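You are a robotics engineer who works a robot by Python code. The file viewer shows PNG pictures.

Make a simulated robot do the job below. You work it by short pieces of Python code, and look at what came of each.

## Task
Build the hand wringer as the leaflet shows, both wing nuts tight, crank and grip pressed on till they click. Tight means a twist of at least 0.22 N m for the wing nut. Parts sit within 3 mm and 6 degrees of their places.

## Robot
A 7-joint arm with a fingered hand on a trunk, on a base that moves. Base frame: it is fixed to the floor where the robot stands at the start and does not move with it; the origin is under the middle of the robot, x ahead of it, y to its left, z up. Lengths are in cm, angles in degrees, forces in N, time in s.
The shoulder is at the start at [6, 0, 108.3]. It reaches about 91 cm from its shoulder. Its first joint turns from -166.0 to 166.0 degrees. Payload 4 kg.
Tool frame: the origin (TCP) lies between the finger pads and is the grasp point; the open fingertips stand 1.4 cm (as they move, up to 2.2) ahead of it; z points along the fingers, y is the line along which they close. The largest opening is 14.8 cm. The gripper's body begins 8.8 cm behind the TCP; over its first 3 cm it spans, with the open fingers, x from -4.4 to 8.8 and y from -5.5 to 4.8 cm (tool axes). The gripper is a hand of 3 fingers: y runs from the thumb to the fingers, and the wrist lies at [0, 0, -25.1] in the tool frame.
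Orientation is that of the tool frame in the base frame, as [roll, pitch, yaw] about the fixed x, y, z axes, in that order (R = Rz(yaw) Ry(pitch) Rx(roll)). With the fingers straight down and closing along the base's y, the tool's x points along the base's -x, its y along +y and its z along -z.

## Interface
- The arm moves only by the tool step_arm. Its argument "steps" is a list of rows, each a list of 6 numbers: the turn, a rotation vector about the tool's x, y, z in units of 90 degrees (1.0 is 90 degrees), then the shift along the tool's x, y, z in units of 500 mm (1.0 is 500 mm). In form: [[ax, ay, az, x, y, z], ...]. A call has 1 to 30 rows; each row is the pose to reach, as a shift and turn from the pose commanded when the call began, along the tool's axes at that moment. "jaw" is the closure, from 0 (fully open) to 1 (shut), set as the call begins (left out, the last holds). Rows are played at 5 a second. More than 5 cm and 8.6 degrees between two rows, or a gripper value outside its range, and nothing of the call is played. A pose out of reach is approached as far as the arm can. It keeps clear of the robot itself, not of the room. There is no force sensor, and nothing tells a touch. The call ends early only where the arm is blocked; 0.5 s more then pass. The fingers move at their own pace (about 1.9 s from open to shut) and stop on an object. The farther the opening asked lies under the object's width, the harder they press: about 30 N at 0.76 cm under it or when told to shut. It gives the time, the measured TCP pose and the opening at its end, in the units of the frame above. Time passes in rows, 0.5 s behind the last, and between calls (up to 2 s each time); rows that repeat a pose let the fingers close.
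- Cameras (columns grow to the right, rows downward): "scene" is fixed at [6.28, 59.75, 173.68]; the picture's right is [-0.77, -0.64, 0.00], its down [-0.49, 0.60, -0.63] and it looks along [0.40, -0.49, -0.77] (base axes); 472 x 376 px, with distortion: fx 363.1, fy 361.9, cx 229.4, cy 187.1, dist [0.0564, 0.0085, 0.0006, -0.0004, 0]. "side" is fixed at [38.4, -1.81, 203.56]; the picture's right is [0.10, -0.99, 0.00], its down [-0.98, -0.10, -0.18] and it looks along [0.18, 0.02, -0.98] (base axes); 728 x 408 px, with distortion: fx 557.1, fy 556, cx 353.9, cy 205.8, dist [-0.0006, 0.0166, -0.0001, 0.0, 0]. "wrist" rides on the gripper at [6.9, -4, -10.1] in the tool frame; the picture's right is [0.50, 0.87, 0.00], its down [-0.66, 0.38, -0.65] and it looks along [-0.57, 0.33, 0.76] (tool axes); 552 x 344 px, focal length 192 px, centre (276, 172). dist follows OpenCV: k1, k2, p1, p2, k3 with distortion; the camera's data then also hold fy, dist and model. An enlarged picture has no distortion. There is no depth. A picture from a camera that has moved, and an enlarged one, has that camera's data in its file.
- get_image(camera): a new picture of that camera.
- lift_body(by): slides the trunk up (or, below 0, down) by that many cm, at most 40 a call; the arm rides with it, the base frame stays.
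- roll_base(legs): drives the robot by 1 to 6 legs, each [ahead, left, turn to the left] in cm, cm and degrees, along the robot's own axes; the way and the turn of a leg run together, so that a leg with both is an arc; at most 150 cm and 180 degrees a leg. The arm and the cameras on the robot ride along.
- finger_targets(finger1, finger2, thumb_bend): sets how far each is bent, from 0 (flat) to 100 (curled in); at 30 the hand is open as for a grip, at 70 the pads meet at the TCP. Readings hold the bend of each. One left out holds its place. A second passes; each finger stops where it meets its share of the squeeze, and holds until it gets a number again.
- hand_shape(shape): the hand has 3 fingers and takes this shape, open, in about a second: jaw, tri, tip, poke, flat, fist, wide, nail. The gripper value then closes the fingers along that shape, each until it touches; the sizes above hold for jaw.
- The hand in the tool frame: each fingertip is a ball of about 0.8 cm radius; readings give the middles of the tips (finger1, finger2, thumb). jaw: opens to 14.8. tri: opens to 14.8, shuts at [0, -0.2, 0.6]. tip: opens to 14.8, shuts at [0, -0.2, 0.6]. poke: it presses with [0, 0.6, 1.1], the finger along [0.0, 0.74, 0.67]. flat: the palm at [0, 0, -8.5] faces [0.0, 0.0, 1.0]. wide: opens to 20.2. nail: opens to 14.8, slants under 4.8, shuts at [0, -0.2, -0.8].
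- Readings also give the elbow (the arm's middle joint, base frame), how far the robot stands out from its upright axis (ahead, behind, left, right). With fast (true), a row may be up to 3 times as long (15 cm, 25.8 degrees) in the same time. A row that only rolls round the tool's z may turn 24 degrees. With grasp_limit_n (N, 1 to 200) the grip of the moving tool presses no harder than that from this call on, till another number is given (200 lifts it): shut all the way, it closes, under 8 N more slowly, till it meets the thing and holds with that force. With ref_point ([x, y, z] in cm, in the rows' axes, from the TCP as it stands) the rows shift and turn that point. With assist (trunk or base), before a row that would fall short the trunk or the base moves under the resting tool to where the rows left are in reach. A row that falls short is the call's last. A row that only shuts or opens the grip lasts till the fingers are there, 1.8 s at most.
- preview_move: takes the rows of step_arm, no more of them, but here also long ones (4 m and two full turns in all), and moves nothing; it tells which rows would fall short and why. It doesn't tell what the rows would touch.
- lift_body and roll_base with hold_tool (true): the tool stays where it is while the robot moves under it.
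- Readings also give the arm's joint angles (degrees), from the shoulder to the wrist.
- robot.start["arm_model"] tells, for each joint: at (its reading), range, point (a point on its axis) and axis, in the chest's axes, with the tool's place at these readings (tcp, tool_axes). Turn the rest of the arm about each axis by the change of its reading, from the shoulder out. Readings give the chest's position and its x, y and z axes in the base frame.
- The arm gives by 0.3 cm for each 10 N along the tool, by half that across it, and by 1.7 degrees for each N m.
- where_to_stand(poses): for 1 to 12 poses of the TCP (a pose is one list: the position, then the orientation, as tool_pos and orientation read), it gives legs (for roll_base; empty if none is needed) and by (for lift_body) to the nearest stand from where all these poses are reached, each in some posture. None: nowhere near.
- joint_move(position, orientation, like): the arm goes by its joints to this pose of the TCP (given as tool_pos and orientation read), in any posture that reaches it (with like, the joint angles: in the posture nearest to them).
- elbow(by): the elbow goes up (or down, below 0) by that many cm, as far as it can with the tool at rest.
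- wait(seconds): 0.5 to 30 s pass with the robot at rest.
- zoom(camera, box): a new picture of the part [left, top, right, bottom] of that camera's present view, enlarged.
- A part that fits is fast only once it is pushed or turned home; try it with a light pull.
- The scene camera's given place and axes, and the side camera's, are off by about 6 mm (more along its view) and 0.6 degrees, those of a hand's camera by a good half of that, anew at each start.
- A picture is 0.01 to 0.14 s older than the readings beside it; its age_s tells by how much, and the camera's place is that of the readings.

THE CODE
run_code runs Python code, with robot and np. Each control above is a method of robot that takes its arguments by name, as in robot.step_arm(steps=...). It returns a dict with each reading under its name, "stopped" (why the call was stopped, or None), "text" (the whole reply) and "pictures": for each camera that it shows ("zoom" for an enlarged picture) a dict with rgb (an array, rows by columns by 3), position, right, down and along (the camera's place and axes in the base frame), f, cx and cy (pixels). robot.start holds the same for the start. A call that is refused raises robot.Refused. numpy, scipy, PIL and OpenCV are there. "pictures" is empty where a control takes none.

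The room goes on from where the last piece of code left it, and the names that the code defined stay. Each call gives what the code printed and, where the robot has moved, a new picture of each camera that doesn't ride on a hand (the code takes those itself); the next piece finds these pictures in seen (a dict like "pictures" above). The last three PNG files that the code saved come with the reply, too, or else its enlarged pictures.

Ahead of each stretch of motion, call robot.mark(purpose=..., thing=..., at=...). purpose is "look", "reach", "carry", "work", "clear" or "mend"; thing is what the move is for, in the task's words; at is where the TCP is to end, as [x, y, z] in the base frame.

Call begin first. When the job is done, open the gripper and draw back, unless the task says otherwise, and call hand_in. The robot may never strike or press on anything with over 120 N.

Request:
begin()

```text
The code runs in /workdir/runs/start0.
clock: 0.0
tool_pos: [25.87, -22.07, 117.36]
orientation: [179.9, -0.1, 179.9]
opening: 14.79
shape: jaw
bend: [30.0, 30.0, 30.0]
fingertips: [[7.12, 4.07, 0.58], [-7.07, 4.13, 0.59], [-0.06, -8.27, 0.56]]
joint angles: [-47.0, -39.7, -56.1, 106.7, -32.3, 96.9, -96.2]
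elbow: [-5.7, -16.41, 135.36]
trunk travel left (down, up): [-51.8, 7.2]
robot x, y, heading: [0.24, -0.21, -0.0]
stands out: [34.2, 28.5, 32.8, 31.1]
chest position: [-0.01, -0.05, 108.32]
chest axes: [[1.0, 0.0, 0.0], [0.0, 1.0, 0.0], [0.0, 0.0, 1.0]]
at 0 s; pictures: scene, side
```

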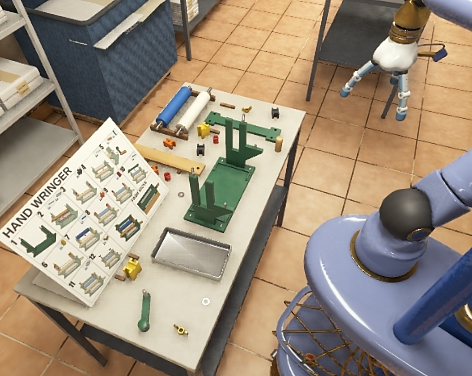

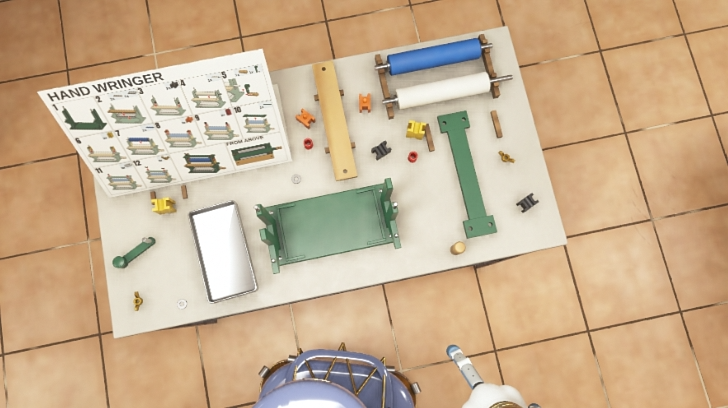

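```python
import json
from PIL import Image
print({k:v for k,v in robot.start.items() if k not in('pictures','text')})
def save(p,name):
    Image.fromarray(np.asarray(p['rgb']).astype('uint8')).save(name)
def Z(cam,box,name):
    r=robot.zoom(camera=cam,box=box)
    p=r['pictures']['zoom']; save(p,name); print(name,p['rgb'].shape,{k:v for k,v in p.items() if k!='rgb'})
    return p
z1=Z('side',[30,40,300,205],'z1.png')
z2=Z('scene',[0,110,180,310],'z2.png')
```

```text
{'stopped': None, 'clock': 0.0, 'tool_pos': [25.87, -22.07, 117.36], 'orientation': [179.9, -0.1, 179.9], 'opening': 14.79, 'shape': 'jaw', 'bend': [30.0, 30.0, 30.0], 'fingertips': [[7.12, 4.07, 0.58], [-7.07, 4.13, 0.59], [-0.06, -8.27, 0.56]], 'joint angles': [-47.0, -39.7, -56.1, 106.7, -32.3, 96.9, -96.2], 'elbow': [-5.7, -16.41, 135.36], 'trunk travel left (down, up)': [-51.8, 7.2], 'robot x, y, heading': [0.24, -0.21, -0.0], 'stands out': [34.2, 28.5, 32.8, 31.1], 'chest position': [-0.01, -0.05, 108.32], 'chest axes': [[1.0, 0.0, 0.0], [0.0, 1.0, 0.0], [0.0, 0.0, 1.0]], 'arm_model': {'at': [-46.99, -39.69, -56.08, 106.68, -32.27, 96.92, -96.2], 'range': [[-164.0, 164.0], [-84.0, 118.0], [-147.0, 147.0], [2.0, 147.0], [-164.0, 164.0], [-115.0, 115.0], [-172.0, 172.0]], 'point': [[6.0, 0.0, -16.17], [6.0, 0.0, 0.02], [1.61, -4.71, 7.79], [-5.37, -16.64, 27.22], [4.26, -19.64, 31.53], [25.96, -22.01, 34.18], [25.96, -22.01, 27.18]], 'axis': [[0.0, 0.0, -1.0], [-0.7312, 0.6822, 0.0], [-0.4356, -0.4669, 0.7696], [0.0276, 0.8476, 0.5299], [0.9869, -0.1075, 0.1205], [0.1083, 0.9941, -0.0001], [0.0, -0.0002, -1.0]], 'slides': [False, False, False, False, False, False, False], 'tcp': [25.96, -22.01, 9.12], 'tool_axes': [[-1.0, 0.0002, 0.0], [0.0002, 1.0, -0.0002], [0.0, -0.0002, -1.0]]}}
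z1.png (409, 728, 3) {'position': array([ 38.4 ,  -1.81, 203.56]), 'right': array([ 0.1034, -0.9946,  0.    ]), 'down': array([-0.9789, -0.1017, -0.1775]), 'along': array([ 0.1765,  0.0183, -0.9841]), 'f': 1377.2, 'cx': 830.2, 'cy': 410.4, 'age_s': 0.11}
z2.png (376, 472, 3) {'position': array([  6.28,  59.75, 173.68]), 'right': array([-0.7701, -0.6379,  0.    ]), 'down': array([-0.4937,  0.5959, -0.6334]), 'along': array([ 0.404 , -0.4877, -0.7739]), 'f': 685.3, 'cx': 450.5, 'cy': 145.4, 'age_s': 0.122}
at 0 s; pictures: z1.png, z2.png
```

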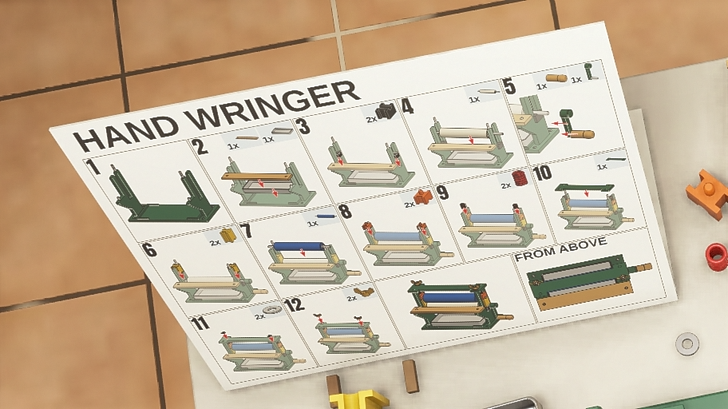

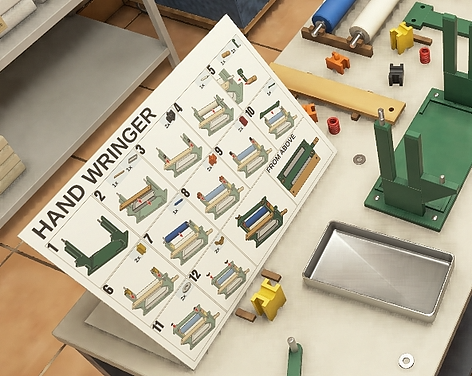

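```python
z=Z('side',[50,90,165,150],'a1.png')
z=Z('side',[135,70,255,135],'a2.png')
z=Z('side',[190,58,290,120],'a3.png')
```

```text
a1.png (409, 728, 3) {'position': array([ 38.4 ,  -1.81, 203.56]), 'right': array([ 0.1034, -0.9946,  0.    ]), 'down': array([-0.9789, -0.1017, -0.1775]), 'along': array([ 0.1765,  0.0183, -0.9841]), 'f': 3536.9, 'cx': 1926.6, 'cy': 749.7, 'age_s': 0.11}
a2.png (409, 728, 3) {'position': array([ 38.4 ,  -1.81, 203.56]), 'right': array([ 0.1034, -0.9946,  0.    ]), 'down': array([-0.9789, -0.1017, -0.1775]), 'along': array([ 0.1765,  0.0183, -0.9841]), 'f': 3381.5, 'cx': 1327.9, 'cy': 832.5, 'age_s': 0.11}
a3.png (409, 728, 3) {'position': array([ 38.4 ,  -1.81, 203.56]), 'right': array([ 0.1034, -0.9946,  0.    ]), 'down': array([-0.9789, -0.1017, -0.1775]), 'along': array([ 0.1765,  0.0183, -0.9841]), 'f': 3661.0, 'cx': 1112.3, 'cy': 973.2, 'age_s': 0.11}
at 0 s; pictures: a1.png, a2.png, a3.png
```

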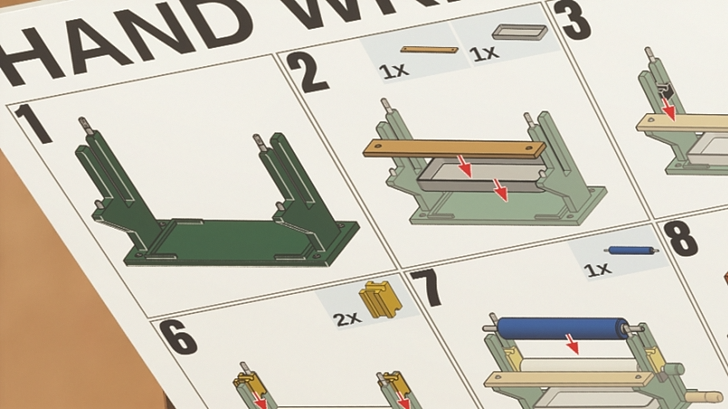

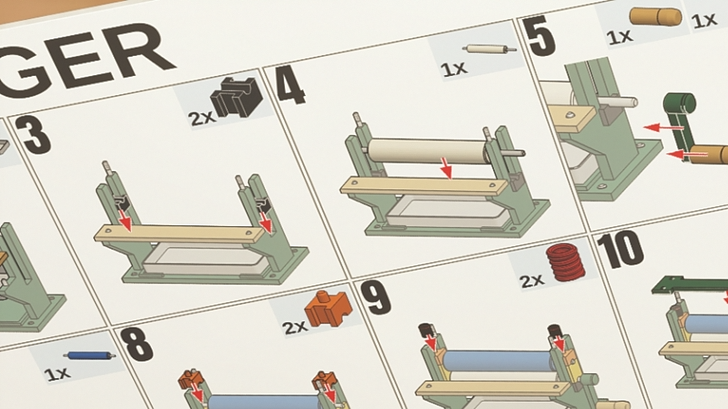

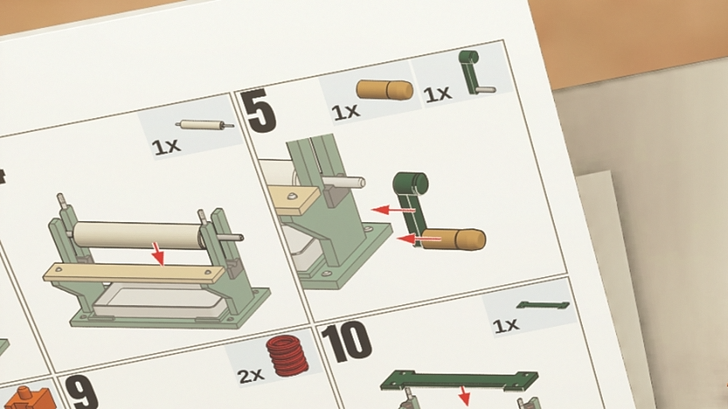

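```python
z=Z('side',[68,120,178,182],'a1.png')
z=Z('side',[155,108,275,165],'a2.png')
z=Z('side',[90,148,200,200],'a3.png')
```

```text
a1.png (409, 728, 3) {'position': array([ 38.4 ,  -1.81, 203.56]), 'right': array([ 0.1034, -0.9946,  0.    ]), 'down': array([-0.9789, -0.1017, -0.1775]), 'along': array([ 0.1765,  0.0183, -0.9841]), 'f': 3665.9, 'cx': 1882.2, 'cy': 565.2, 'age_s': 0.11}
a2.png (409, 728, 3) {'position': array([ 38.4 ,  -1.81, 203.56]), 'right': array([ 0.1034, -0.9946,  0.    ]), 'down': array([-0.9789, -0.1017, -0.1775]), 'along': array([ 0.1765,  0.0183, -0.9841]), 'f': 3381.5, 'cx': 1206.9, 'cy': 625.7, 'age_s': 0.11}
a3.png (409, 728, 3) {'position': array([ 38.4 ,  -1.81, 203.56]), 'right': array([ 0.1034, -0.9946,  0.    ]), 'down': array([-0.9789, -0.1017, -0.1775]), 'along': array([ 0.1765,  0.0183, -0.9841]), 'f': 3693.6, 'cx': 1748.1, 'cy': 415.3, 'age_s': 0.11}
at 0 s; pictures: a1.png, a2.png, a3.png
```

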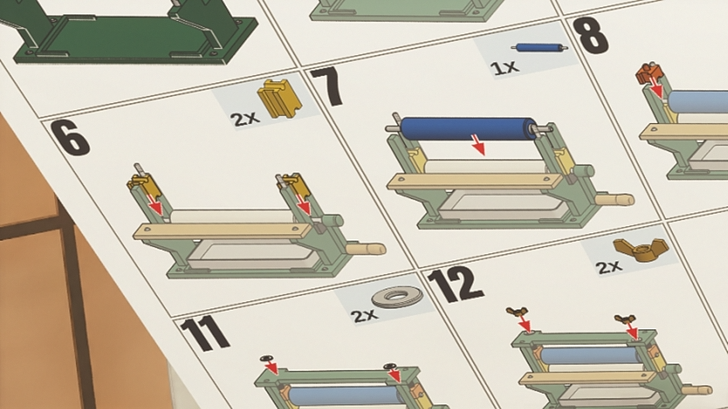

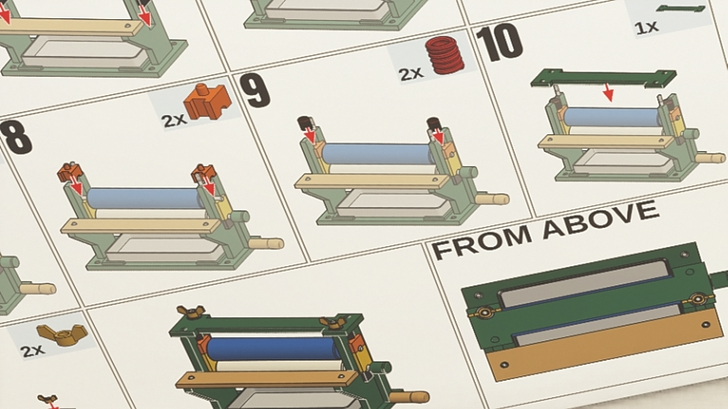

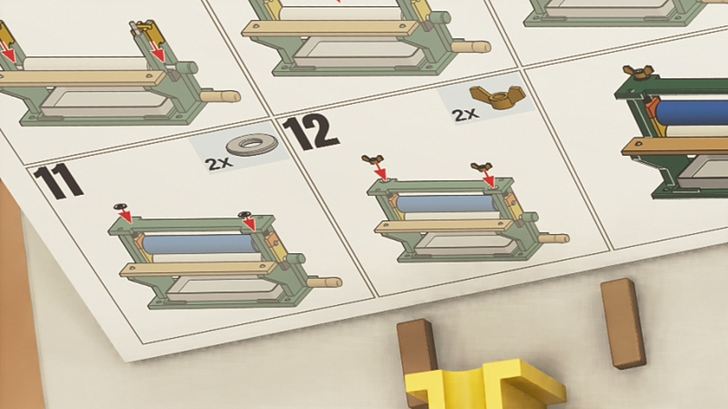

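```python
z=Z('side',[175,130,285,185],'a1.png')
z=Z('side',[245,165,415,285],'a2.png')
z=Z('scene',[170,105,290,240],'a3.png')
```

```text
a1.png (409, 728, 3) {'position': array([ 38.4 ,  -1.81, 203.56]), 'right': array([ 0.1034, -0.9946,  0.    ]), 'down': array([-0.9789, -0.1017, -0.1775]), 'along': array([ 0.1765,  0.0183, -0.9841]), 'f': 3685.3, 'cx': 1183.5, 'cy': 524.3, 'age_s': 0.11}
a2.png (409, 728, 3) {'position': array([ 38.4 ,  -1.81, 203.56]), 'right': array([ 0.1034, -0.9946,  0.    ]), 'down': array([-0.9789, -0.1017, -0.1775]), 'along': array([ 0.1765,  0.0183, -0.9841]), 'f': 1894.5, 'cx': 445.2, 'cy': 138.9, 'age_s': 0.11}
a3.png (376, 472, 3) {'position': array([  6.28,  59.75, 173.68]), 'right': array([-0.7701, -0.6379,  0.    ]), 'down': array([-0.4937,  0.5959, -0.6334]), 'along': array([ 0.404 , -0.4877, -0.7739]), 'f': 1010.7, 'cx': 234.2, 'cy': 228.7, 'age_s': 0.122}
at 0 s; pictures: a1.png, a2.png, a3.png
```

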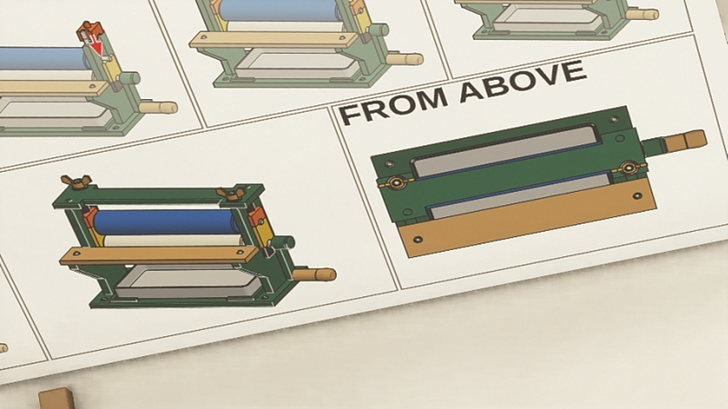

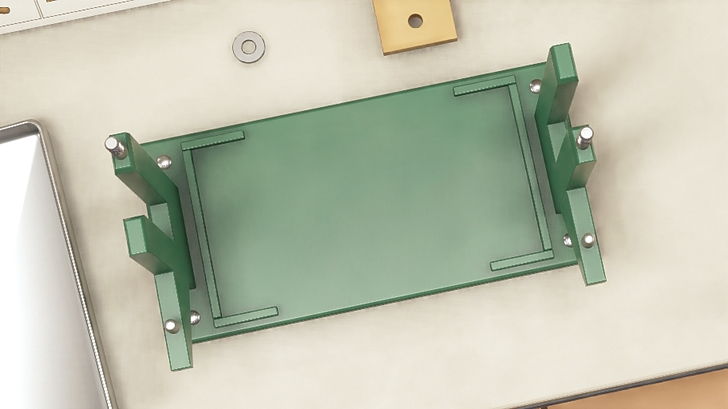

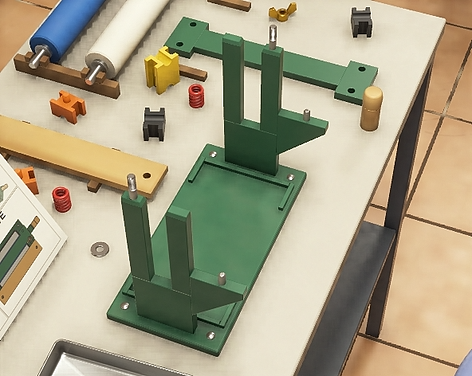

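```python
z=Z('side',[280,90,400,190],'a1.png')
z=Z('side',[365,25,525,125],'a2.png')
z=Z('side',[395,100,555,260],'a3.png')
```

```text
a1.png (409, 728, 3) {'position': array([ 38.4 ,  -1.81, 203.56]), 'right': array([ 0.1034, -0.9946,  0.    ]), 'down': array([-0.9789, -0.1017, -0.1775]), 'along': array([ 0.1765,  0.0183, -0.9841]), 'f': 2273.1, 'cx': 420.5, 'cy': 473.1, 'age_s': 0.11}
a2.png (409, 728, 3) {'position': array([ 38.4 ,  -1.81, 203.56]), 'right': array([ 0.1034, -0.9946,  0.    ]), 'down': array([-0.9789, -0.1017, -0.1775]), 'along': array([ 0.1765,  0.0183, -0.9841]), 'f': 2273.1, 'cx': -7.8, 'cy': 739.0, 'age_s': 0.11}
a3.png (409, 728, 3) {'position': array([ 38.4 ,  -1.81, 203.56]), 'right': array([ 0.1034, -0.9946,  0.    ]), 'down': array([-0.9789, -0.1017, -0.1775]), 'along': array([ 0.1765,  0.0183, -0.9841]), 'f': 1420.4, 'cx': 55.1, 'cy': 270.2, 'age_s': 0.11}
at 0 s; pictures: a1.png, a2.png, a3.png
```

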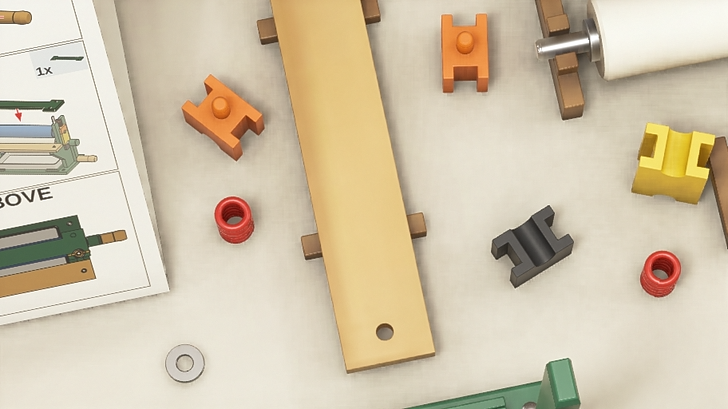

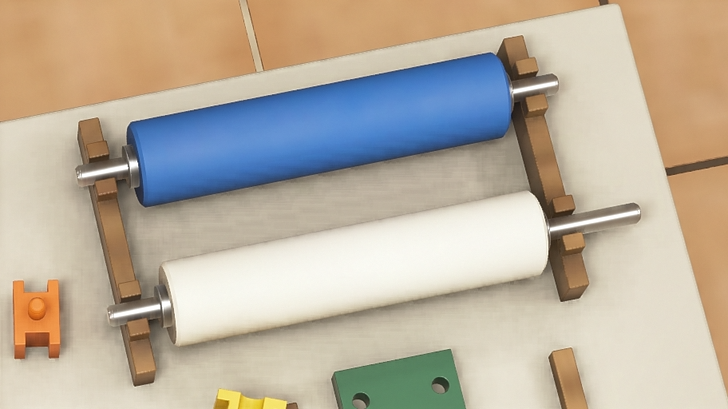

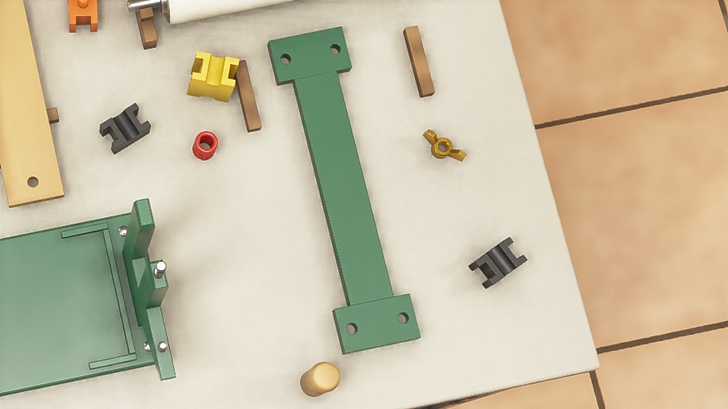

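```python
z=Z('side',[100,180,270,320],'a1.png')
z=Z('scene',[110,220,240,345],'a2.png')
z=Z('scene',[140,80,290,190],'a3.png')
```

```text
a1.png (409, 728, 3) {'position': array([ 38.4 ,  -1.81, 203.56]), 'right': array([ 0.1034, -0.9946,  0.    ]), 'down': array([-0.9789, -0.1017, -0.1775]), 'along': array([ 0.1765,  0.0183, -0.9841]), 'f': 1623.1, 'cx': 855.8, 'cy': 75.3, 'age_s': 0.11}
a2.png (376, 472, 3) {'position': array([  6.28,  59.75, 173.68]), 'right': array([-0.7701, -0.6379,  0.    ]), 'down': array([-0.4937,  0.5959, -0.6334]), 'along': array([ 0.404 , -0.4877, -0.7739]), 'f': 1102.9, 'cx': 399.9, 'cy': -99.6, 'age_s': 0.122}
a3.png (376, 472, 3) {'position': array([  6.28,  59.75, 173.68]), 'right': array([-0.7701, -0.6379,  0.    ]), 'down': array([-0.4937,  0.5959, -0.6334]), 'along': array([ 0.404 , -0.4877, -0.7739]), 'f': 1146.0, 'cx': 280.9, 'cy': 352.3, 'age_s': 0.122}
at 0 s; pictures: a1.png, a2.png, a3.png
```

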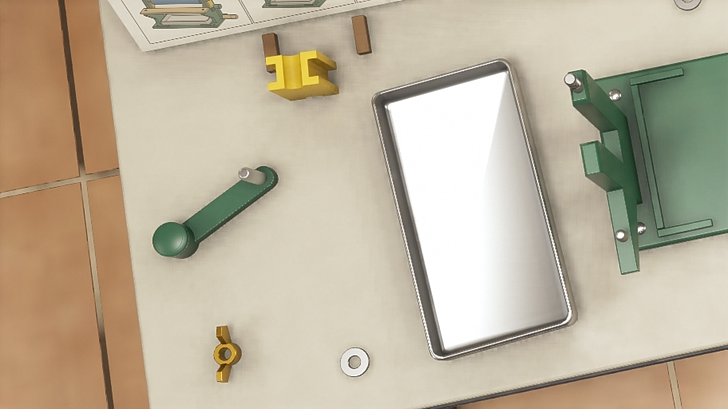

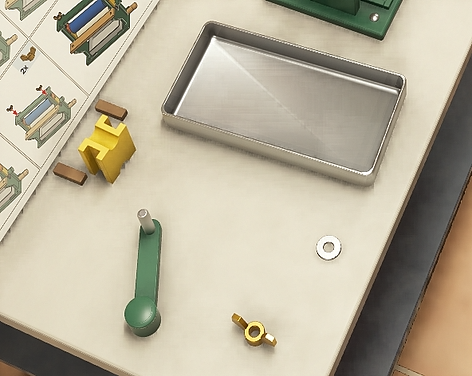

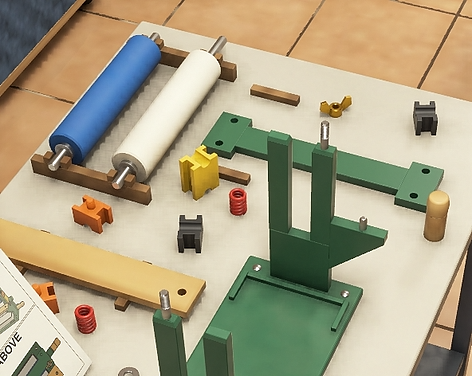

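```python
P={}
def ZZ(cam,c,name,mag=6):
    W,H=(728,408) if cam=='side' else (472,376) if cam=='scene' else (552,344)
    w,h=W/mag,H/mag
    l=min(max(c[0]-w/2,0),W-w); t=min(max(c[1]-h/2,0),H-h)
    r=robot.zoom(camera=cam,box=[int(round(l)),int(round(t)),int(round(l+w)),int(round(t+h))])
    p=r['pictures']['zoom']; P[name]=p; save(p,name+'.png'); return p
ZZ('side',(275,238),'sL'); ZZ('side',(385,213),'sR'); ZZ('scene',(237,143),'cR')
```

```text
at 0 s; pictures: sL.png, sR.png, cR.png
```

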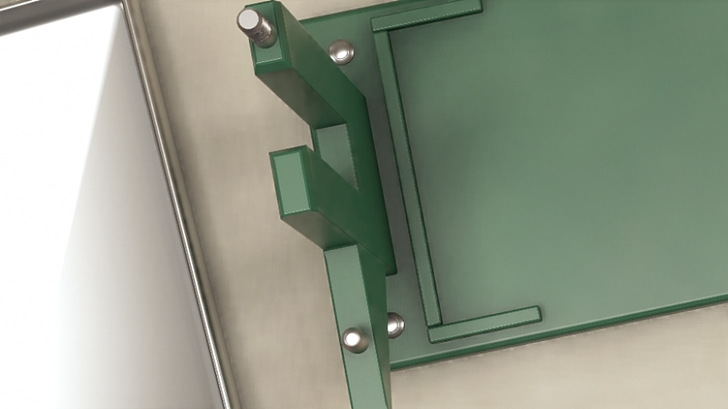

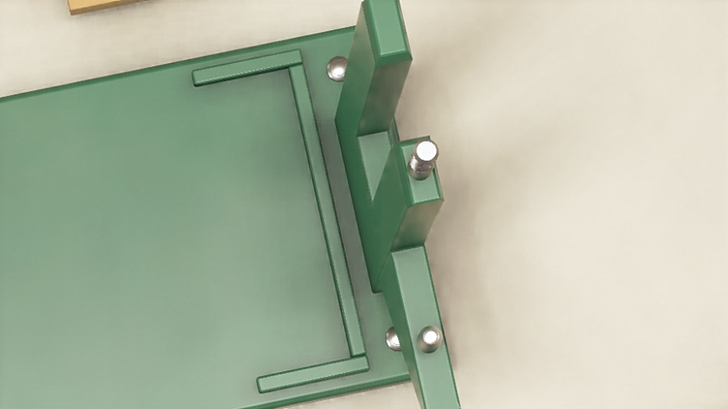

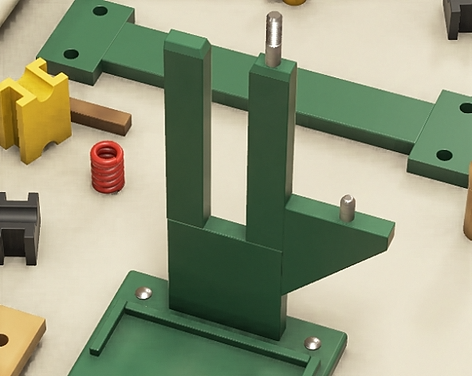

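```python
ZZ('scene',(210,202),'cL'); ZZ('scene',(195,140),'cM'); ZZ('scene',(135,275),'cY')
```

```text
at 0 s; pictures: cL.png, cM.png, cY.png
```

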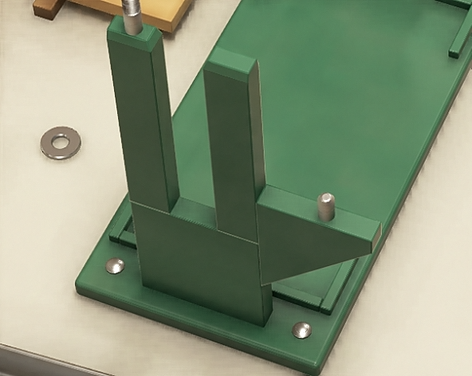

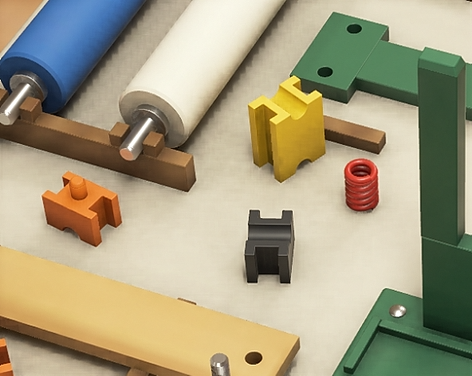

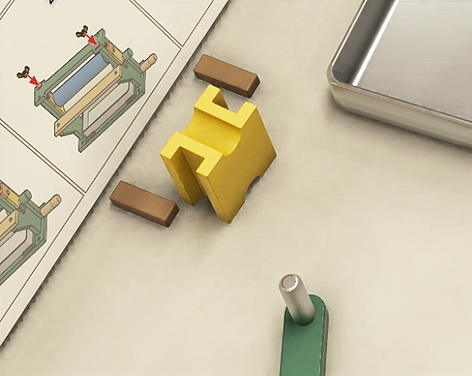

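```python
def ray(p,uv):
    d=np.array(p['along'])+np.array(p['right'])*(uv[0]-p['cx'])/p['f']+np.array(p['down'])*(uv[1]-p['cy'])/p['f']
    return np.array(p['position'],float),d/np.linalg.norm(d)
def tri(*obs):
    A=np.zeros((3,3));b=np.zeros(3);rs=[]
    for p,uv in obs:
        if isinstance(p,str): p=P[p]
        o,d=ray(p,uv);M=np.eye(3)-np.outer(d,d);A+=M;b+=M@o;rs.append((o,M))
    x=np.linalg.solve(A,b)
    return np.round(x,2),np.round([np.linalg.norm(M@(x-o)) for o,M in rs],2)
def onz(p,uv,z):
    if isinstance(p,str): p=P[p]
    o,d=ray(p,uv); return np.round(o+d*(z-o[2])/d[2],2)
def proj(p,X):
    if isinstance(p,str): p=P[p]
    v=np.array(X,float)-p['position']
    return np.array([p['cx']+p['f']*(v@p['right'])/(v@p['along']),p['cy']+p['f']*(v@p['down'])/(v@p['along'])]).T
print('pinL',tri(('sL',(352,339)),('cL',(326,199))))
print('scrL1',tri(('sL',(342,52)),('cL',(114,266))))
print('scrL2',tri(('sL',(394,324)),('cL',(302,330))))
print('studL',tri(('sL',(248,18)),('cM',(219,359))))
print('studR',tri(('sR',(427,151)),('cR',(274,15))))
print('pinR',tri(('sR',(430,335)),('cR',(348,198))))
print('scrR1',tri(('sR',(337,68)),('cR',(143,293))))
print('scrR2',tri(('sR',(396,338)),('cR',(312,343))))
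print('postL2',tri(('sL',(292,182)),('cL',(231,60))))
print('postR2',tri(('sR',(386,28)),('cR',(187,39))))
ZZ('side',(325,150),'sB'); ZZ('side',(410,140),'sM'); ZZ('side',(480,140),'sT')
```

```text
pinL (array([45.36, 14.82, 93.75]), array([0.21, 0.21]))
scrL1 (array([56.61, 18.32, 82.06]), array([0.22, 0.22]))
scrL2 (array([46.81, 15.15, 81.98]), array([0.23, 0.23]))
studL (array([ 53.93,  17.52, 104.57]), array([0.23, 0.23]))
studR (array([ 57.02,  -7.54, 104.64]), array([0.23, 0.23]))
pinR (array([52.83, -8.82, 94.01]), array([0.29, 0.29]))
scrR1 (array([63.99, -5.23, 82.33]), array([0.31, 0.31]))
scrR2 (array([54.16, -8.32, 82.35]), array([0.29, 0.29]))
postL2 (array([ 49.49,  16.11, 101.54]), array([0.18, 0.18]))
postR2 (array([ 61.32,  -6.08, 101.8 ]), array([0.25, 0.25]))
at 0 s; pictures: sB.png, sM.png, sT.png
```

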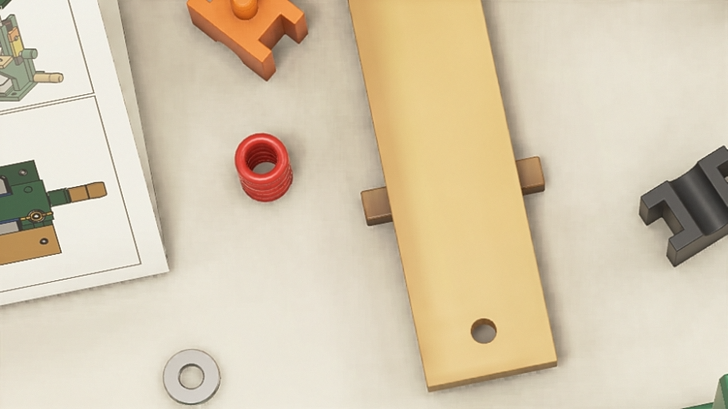

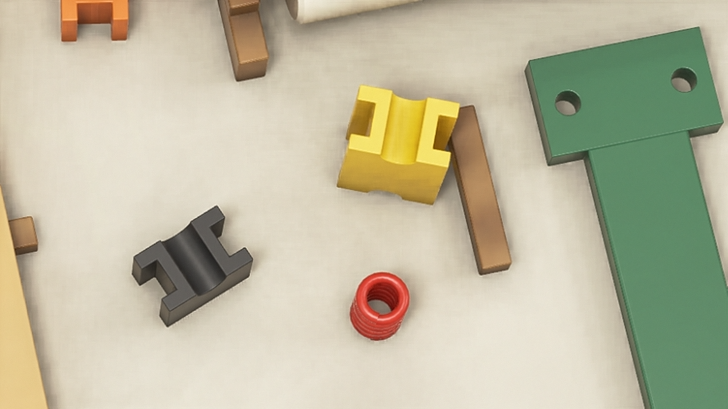

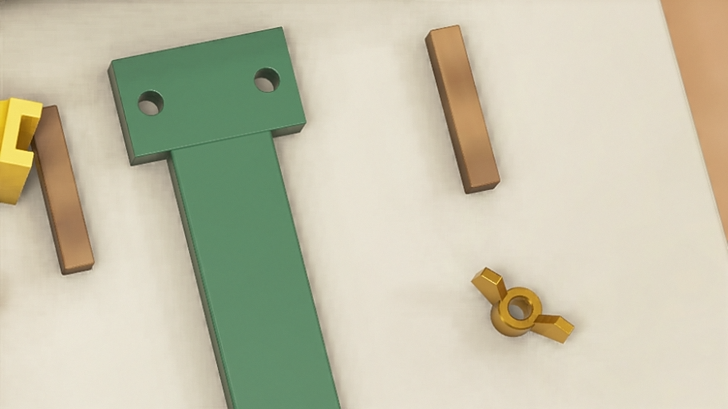

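```python
ZZ('scene',(392,70),'cH',3.2); ZZ('side',(480,374),'sH',5)
r=robot.get_image(camera='wrist'); p=r['pictures']['wrist']; P['w0']=p; save(p,'w0.png'); print({k:v for k,v in p.items() if k!='rgb'}); print(r['text'])
```

```text
{'position': array([ 19.15, -25.86, 127.49]), 'right': array([-0.4988,  0.8667, -0.002 ]), 'down': array([0.6551, 0.3786, 0.6539]), 'along': array([ 0.5674,  0.3249, -0.7566]), 'f': 192.1, 'cx': 276.0, 'cy': 172.0, 'age_s': 0.115}
taken
at 0 s; pictures: cH.png, sH.png, w0.png
```

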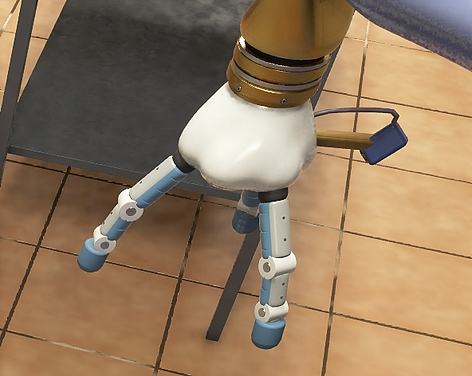

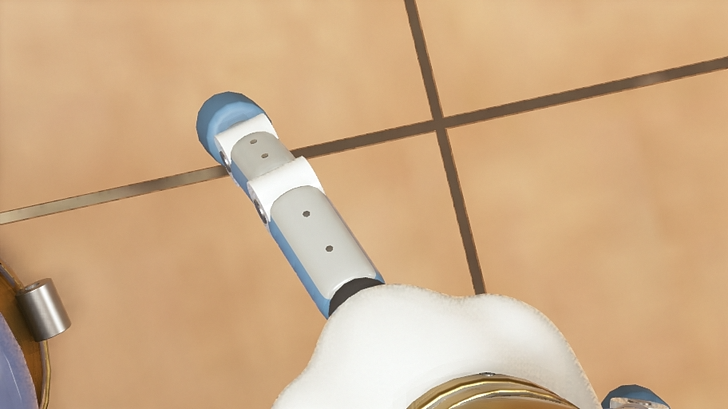

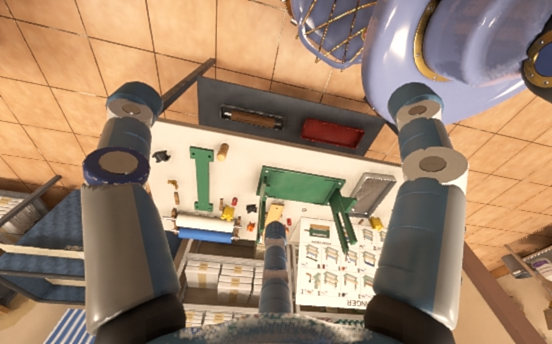

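```python
import cv2, time
from PIL import ImageDraw
from scipy.spatial.transform import Rotation as Rot
SZ={'side':(728,408),'scene':(472,376),'wrist':(552,344)}
def mosaic(cam,box,mag=6):
    W,H=SZ[cam]; w,h=W/mag,H/mag
    nx=max(1,int(np.ceil((box[2]-box[0]-w)/(w*0.9)))+1); ny=max(1,int(np.ceil((box[3]-box[1]-h)/(h*0.9)))+1)
    ps=[]
    for t in np.linspace(box[1],max(box[1],box[3]-h),ny):
        for l in np.linspace(box[0],max(box[0],box[2]-w),nx):
            l=min(l,W-w);t=min(t,H-h)
            ps.append(robot.zoom(camera=cam,box=[int(round(l)),int(round(t)),min(W,int(round(l+w))),min(H,int(round(t+h)))])['pictures']['zoom'])
    f=float(np.median([p['f'] for p in ps]))
    xs=[];ys=[]
    for p in ps:
        hh,ww=p['rgb'].shape[:2]
        xs+=[(0-p['cx'])/p['f']*f,(ww-p['cx'])/p['f']*f]; ys+=[(0-p['cy'])/p['f']*f,(hh-p['cy'])/p['f']*f]
    x0,y0=np.floor(min(xs)),np.floor(min(ys)); Wm,Hm=int(max(xs)-x0),int(max(ys)-y0)
    acc=np.zeros((Hm,Wm,3),np.float32); wt=np.zeros((Hm,Wm),np.float32)
    for p in ps:
        s=f/p['f']; M=np.array([[s,0,-p['cx']*s-x0+(s-1)*0.5],[0,s,-p['cy']*s-y0+(s-1)*0.5]])
        hh,ww=p['rgb'].shape[:2]
        wg=np.outer(np.minimum(np.arange(hh),np.arange(hh)[::-1]).clip(0,30),np.minimum(np.arange(ww),np.arange(ww)[::-1]).clip(0,30)).astype(np.float32)+1e-3
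        a=cv2.warpAffine(np.asarray(p['rgb']).astype(np.float32),M,(Wm,Hm),flags=cv2.INTER_CUBIC,borderMode=cv2.BORDER_REPLICATE); b=cv2.warpAffine(wg,M,(Wm,Hm))
        acc+=a*b[...,None]; wt+=b
    q=dict(ps[0]); q['rgb']=(acc/np.maximum(wt,1e-6)[...,None]).clip(0,255).astype('uint8'); q['f']=f;q['cx']=-x0;q['cy']=-y0
    return q
t0=time.time()
P['S0']=mosaic('side',[90,15,580,345]); print(time.time()-t0)
P['C0']=mosaic('scene',[100,75,310,350]); P['W0']=mosaic('wrist',[145,135,405,245]); print(time.time()-t0)
for k in ['S0','C0','W0']: print(P[k]['rgb'].shape,P[k]['f'],P[k]['cx'],P[k]['cy']); save(P[k],k+'.png')
```

```text
70.64590120315552
97.41510319709778
(1975, 2926, 3) 3324.5 1576.0 1142.0
(1637, 1253, 3) 2171.8 771.0 670.0
(662, 1567, 3) 1152.5 790.0 223.0
at 0 s; pictures: C0.png, W0.png
```

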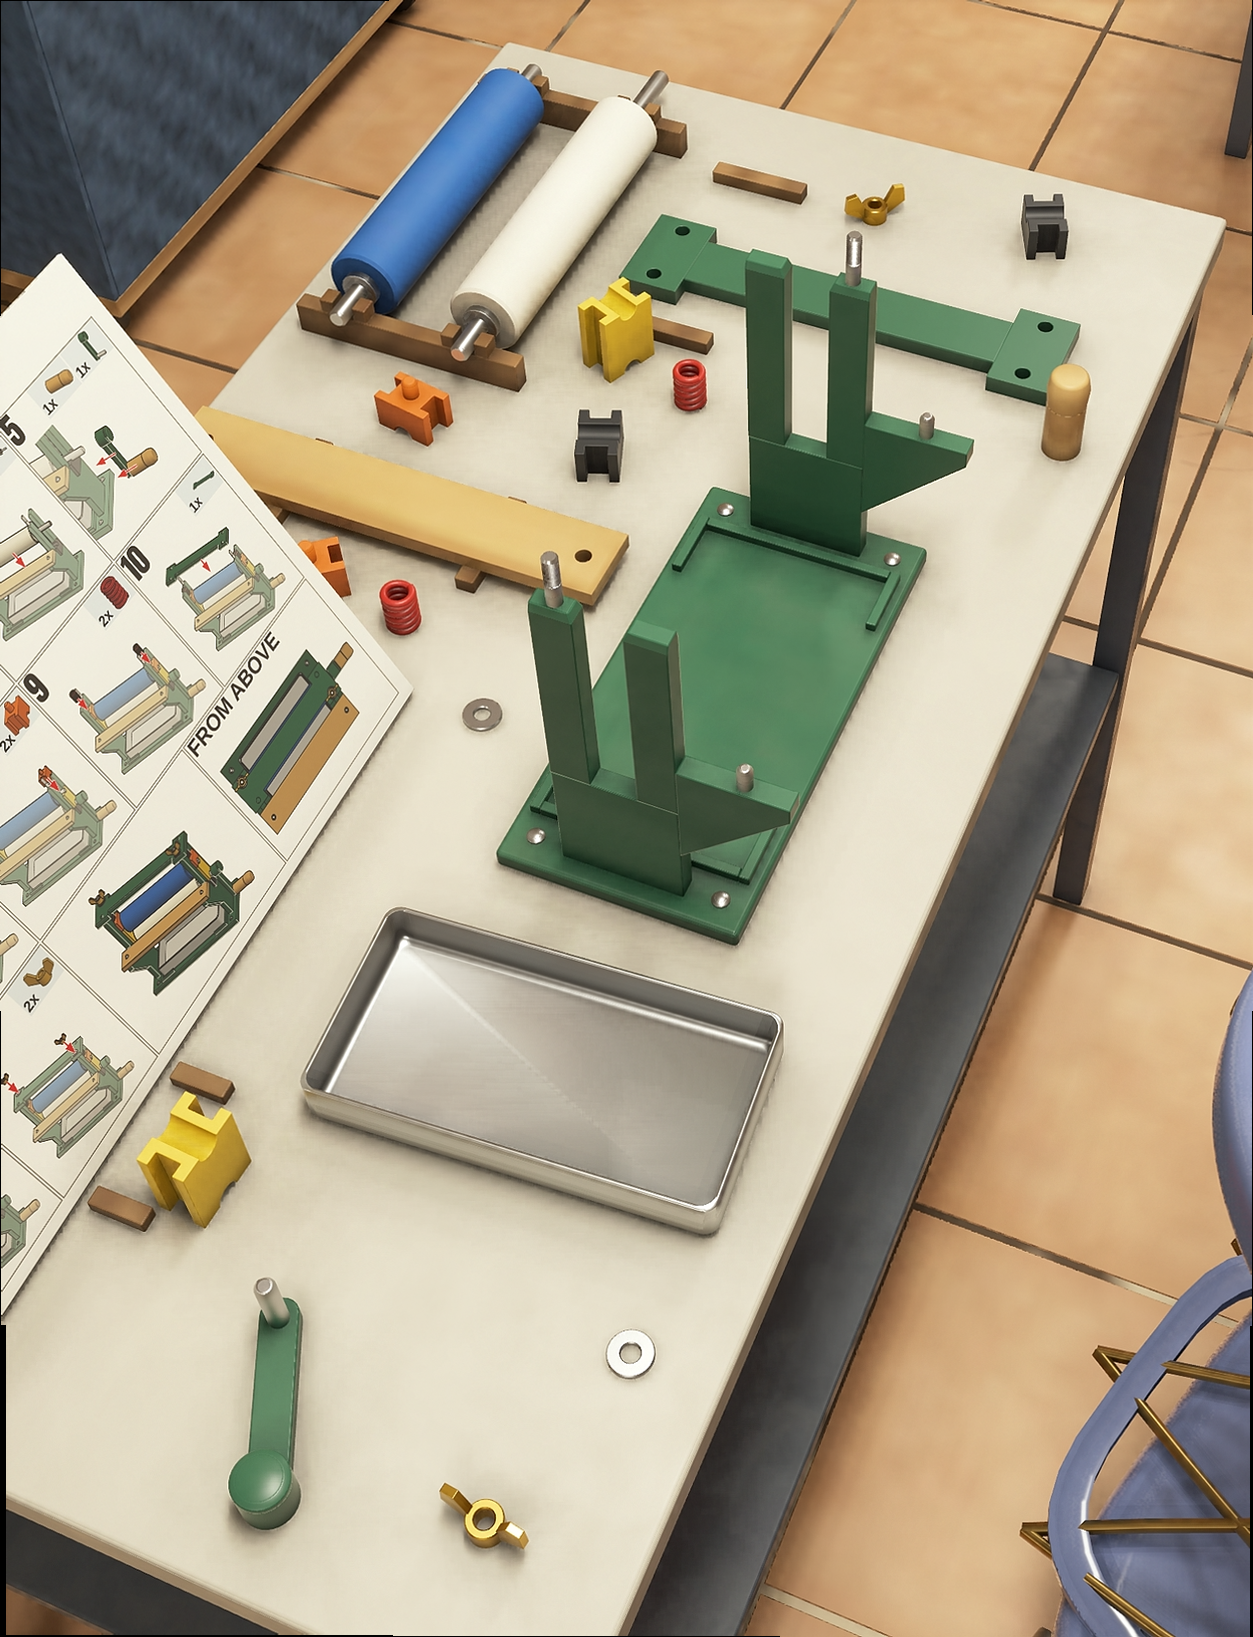

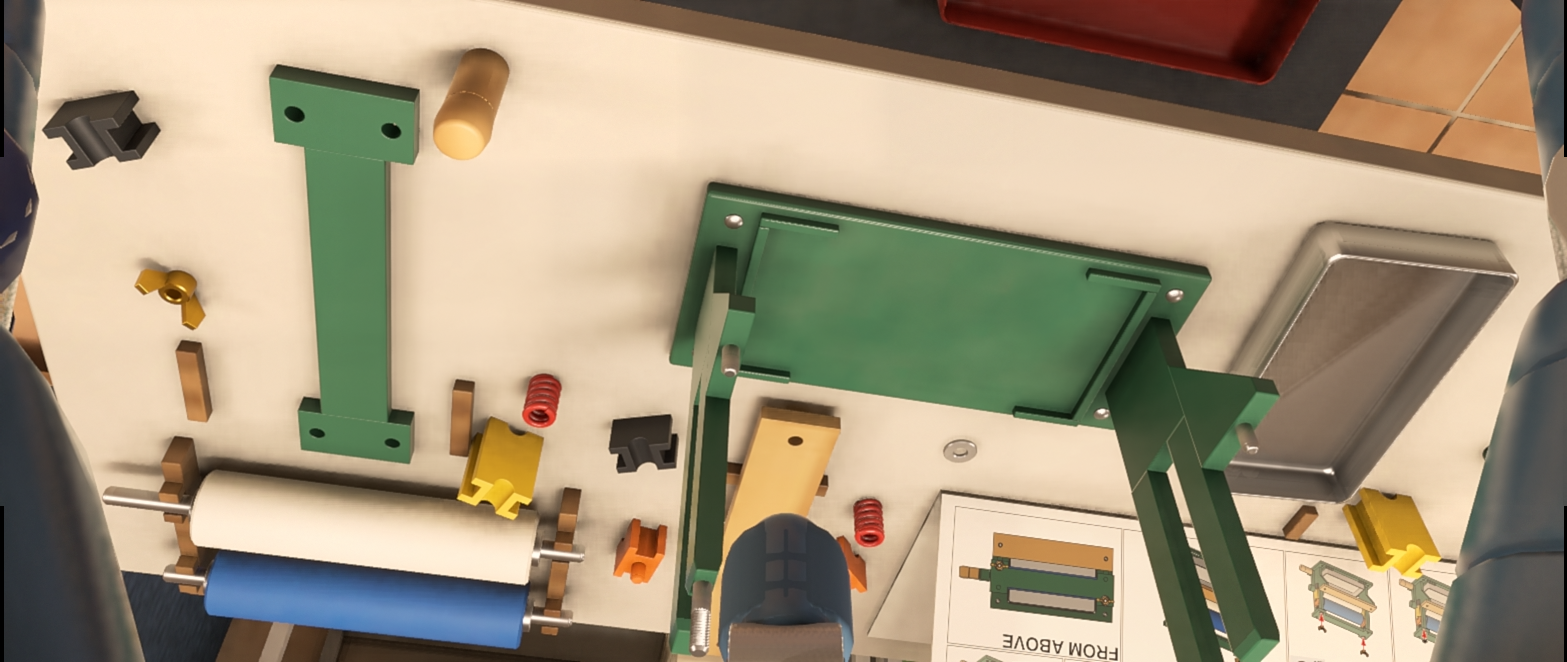

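```python
def crop(p,box,name,s=1,step=None,marks=None,lines=None,gamma=1.0):
    if isinstance(p,str): p=P[p]
    box=[int(b) for b in box]
    a=np.asarray(p['rgb']).astype('uint8')
    if gamma!=1.0: a=(255*(a/255.)**gamma).astype('uint8')
    im=Image.fromarray(a).crop(box); im=im.resize((int(im.width*s),int(im.height*s)),Image.BICUBIC)
    d=ImageDraw.Draw(im)
    if step is None: step=100 if s<=1.5 else 50 if s<3 else 20 if s<6 else 10
    for x in range(-(-box[0]//step)*step,box[2],step):
        X=(x-box[0])*s; d.line([X,0,X,8],fill=(255,0,255)); d.line([X,im.height-8,X,im.height],fill=(255,0,255)); d.text((X+2,8),str(x),fill=(255,0,255))
    for y in range(-(-box[1]//step)*step,box[3],step):
        Y=(y-box[1])*s; d.line([0,Y,8,Y],fill=(255,0,255)); d.line([im.width-8,Y,im.width,Y],fill=(255,0,255)); d.text((10,Y-5),str(y),fill=(255,0,255))
    if marks is not None:
        for m in marks:
            X,Y=(m[0]-box[0])*s,(m[1]-box[1])*s; d.line([X-4,Y,X+4,Y],fill=(0,255,255)); d.line([X,Y-4,X,Y+4],fill=(0,255,255))
    if lines is not None:
        for L in lines:
            d.line([((m[0]-box[0])*s,(m[1]-box[1])*s) for m in L],fill=(255,0,0))
    if name: im.save(name)
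    return im
crop('S0',[0,900,1100,1975],'a1.png'); crop('S0',[900,200,2000,1600],'a2.png'); crop('S0',[1600,0,2926,1500],'a3.png')
```

```text
at 0 s; pictures: a1.png, a2.png, a3.png
```

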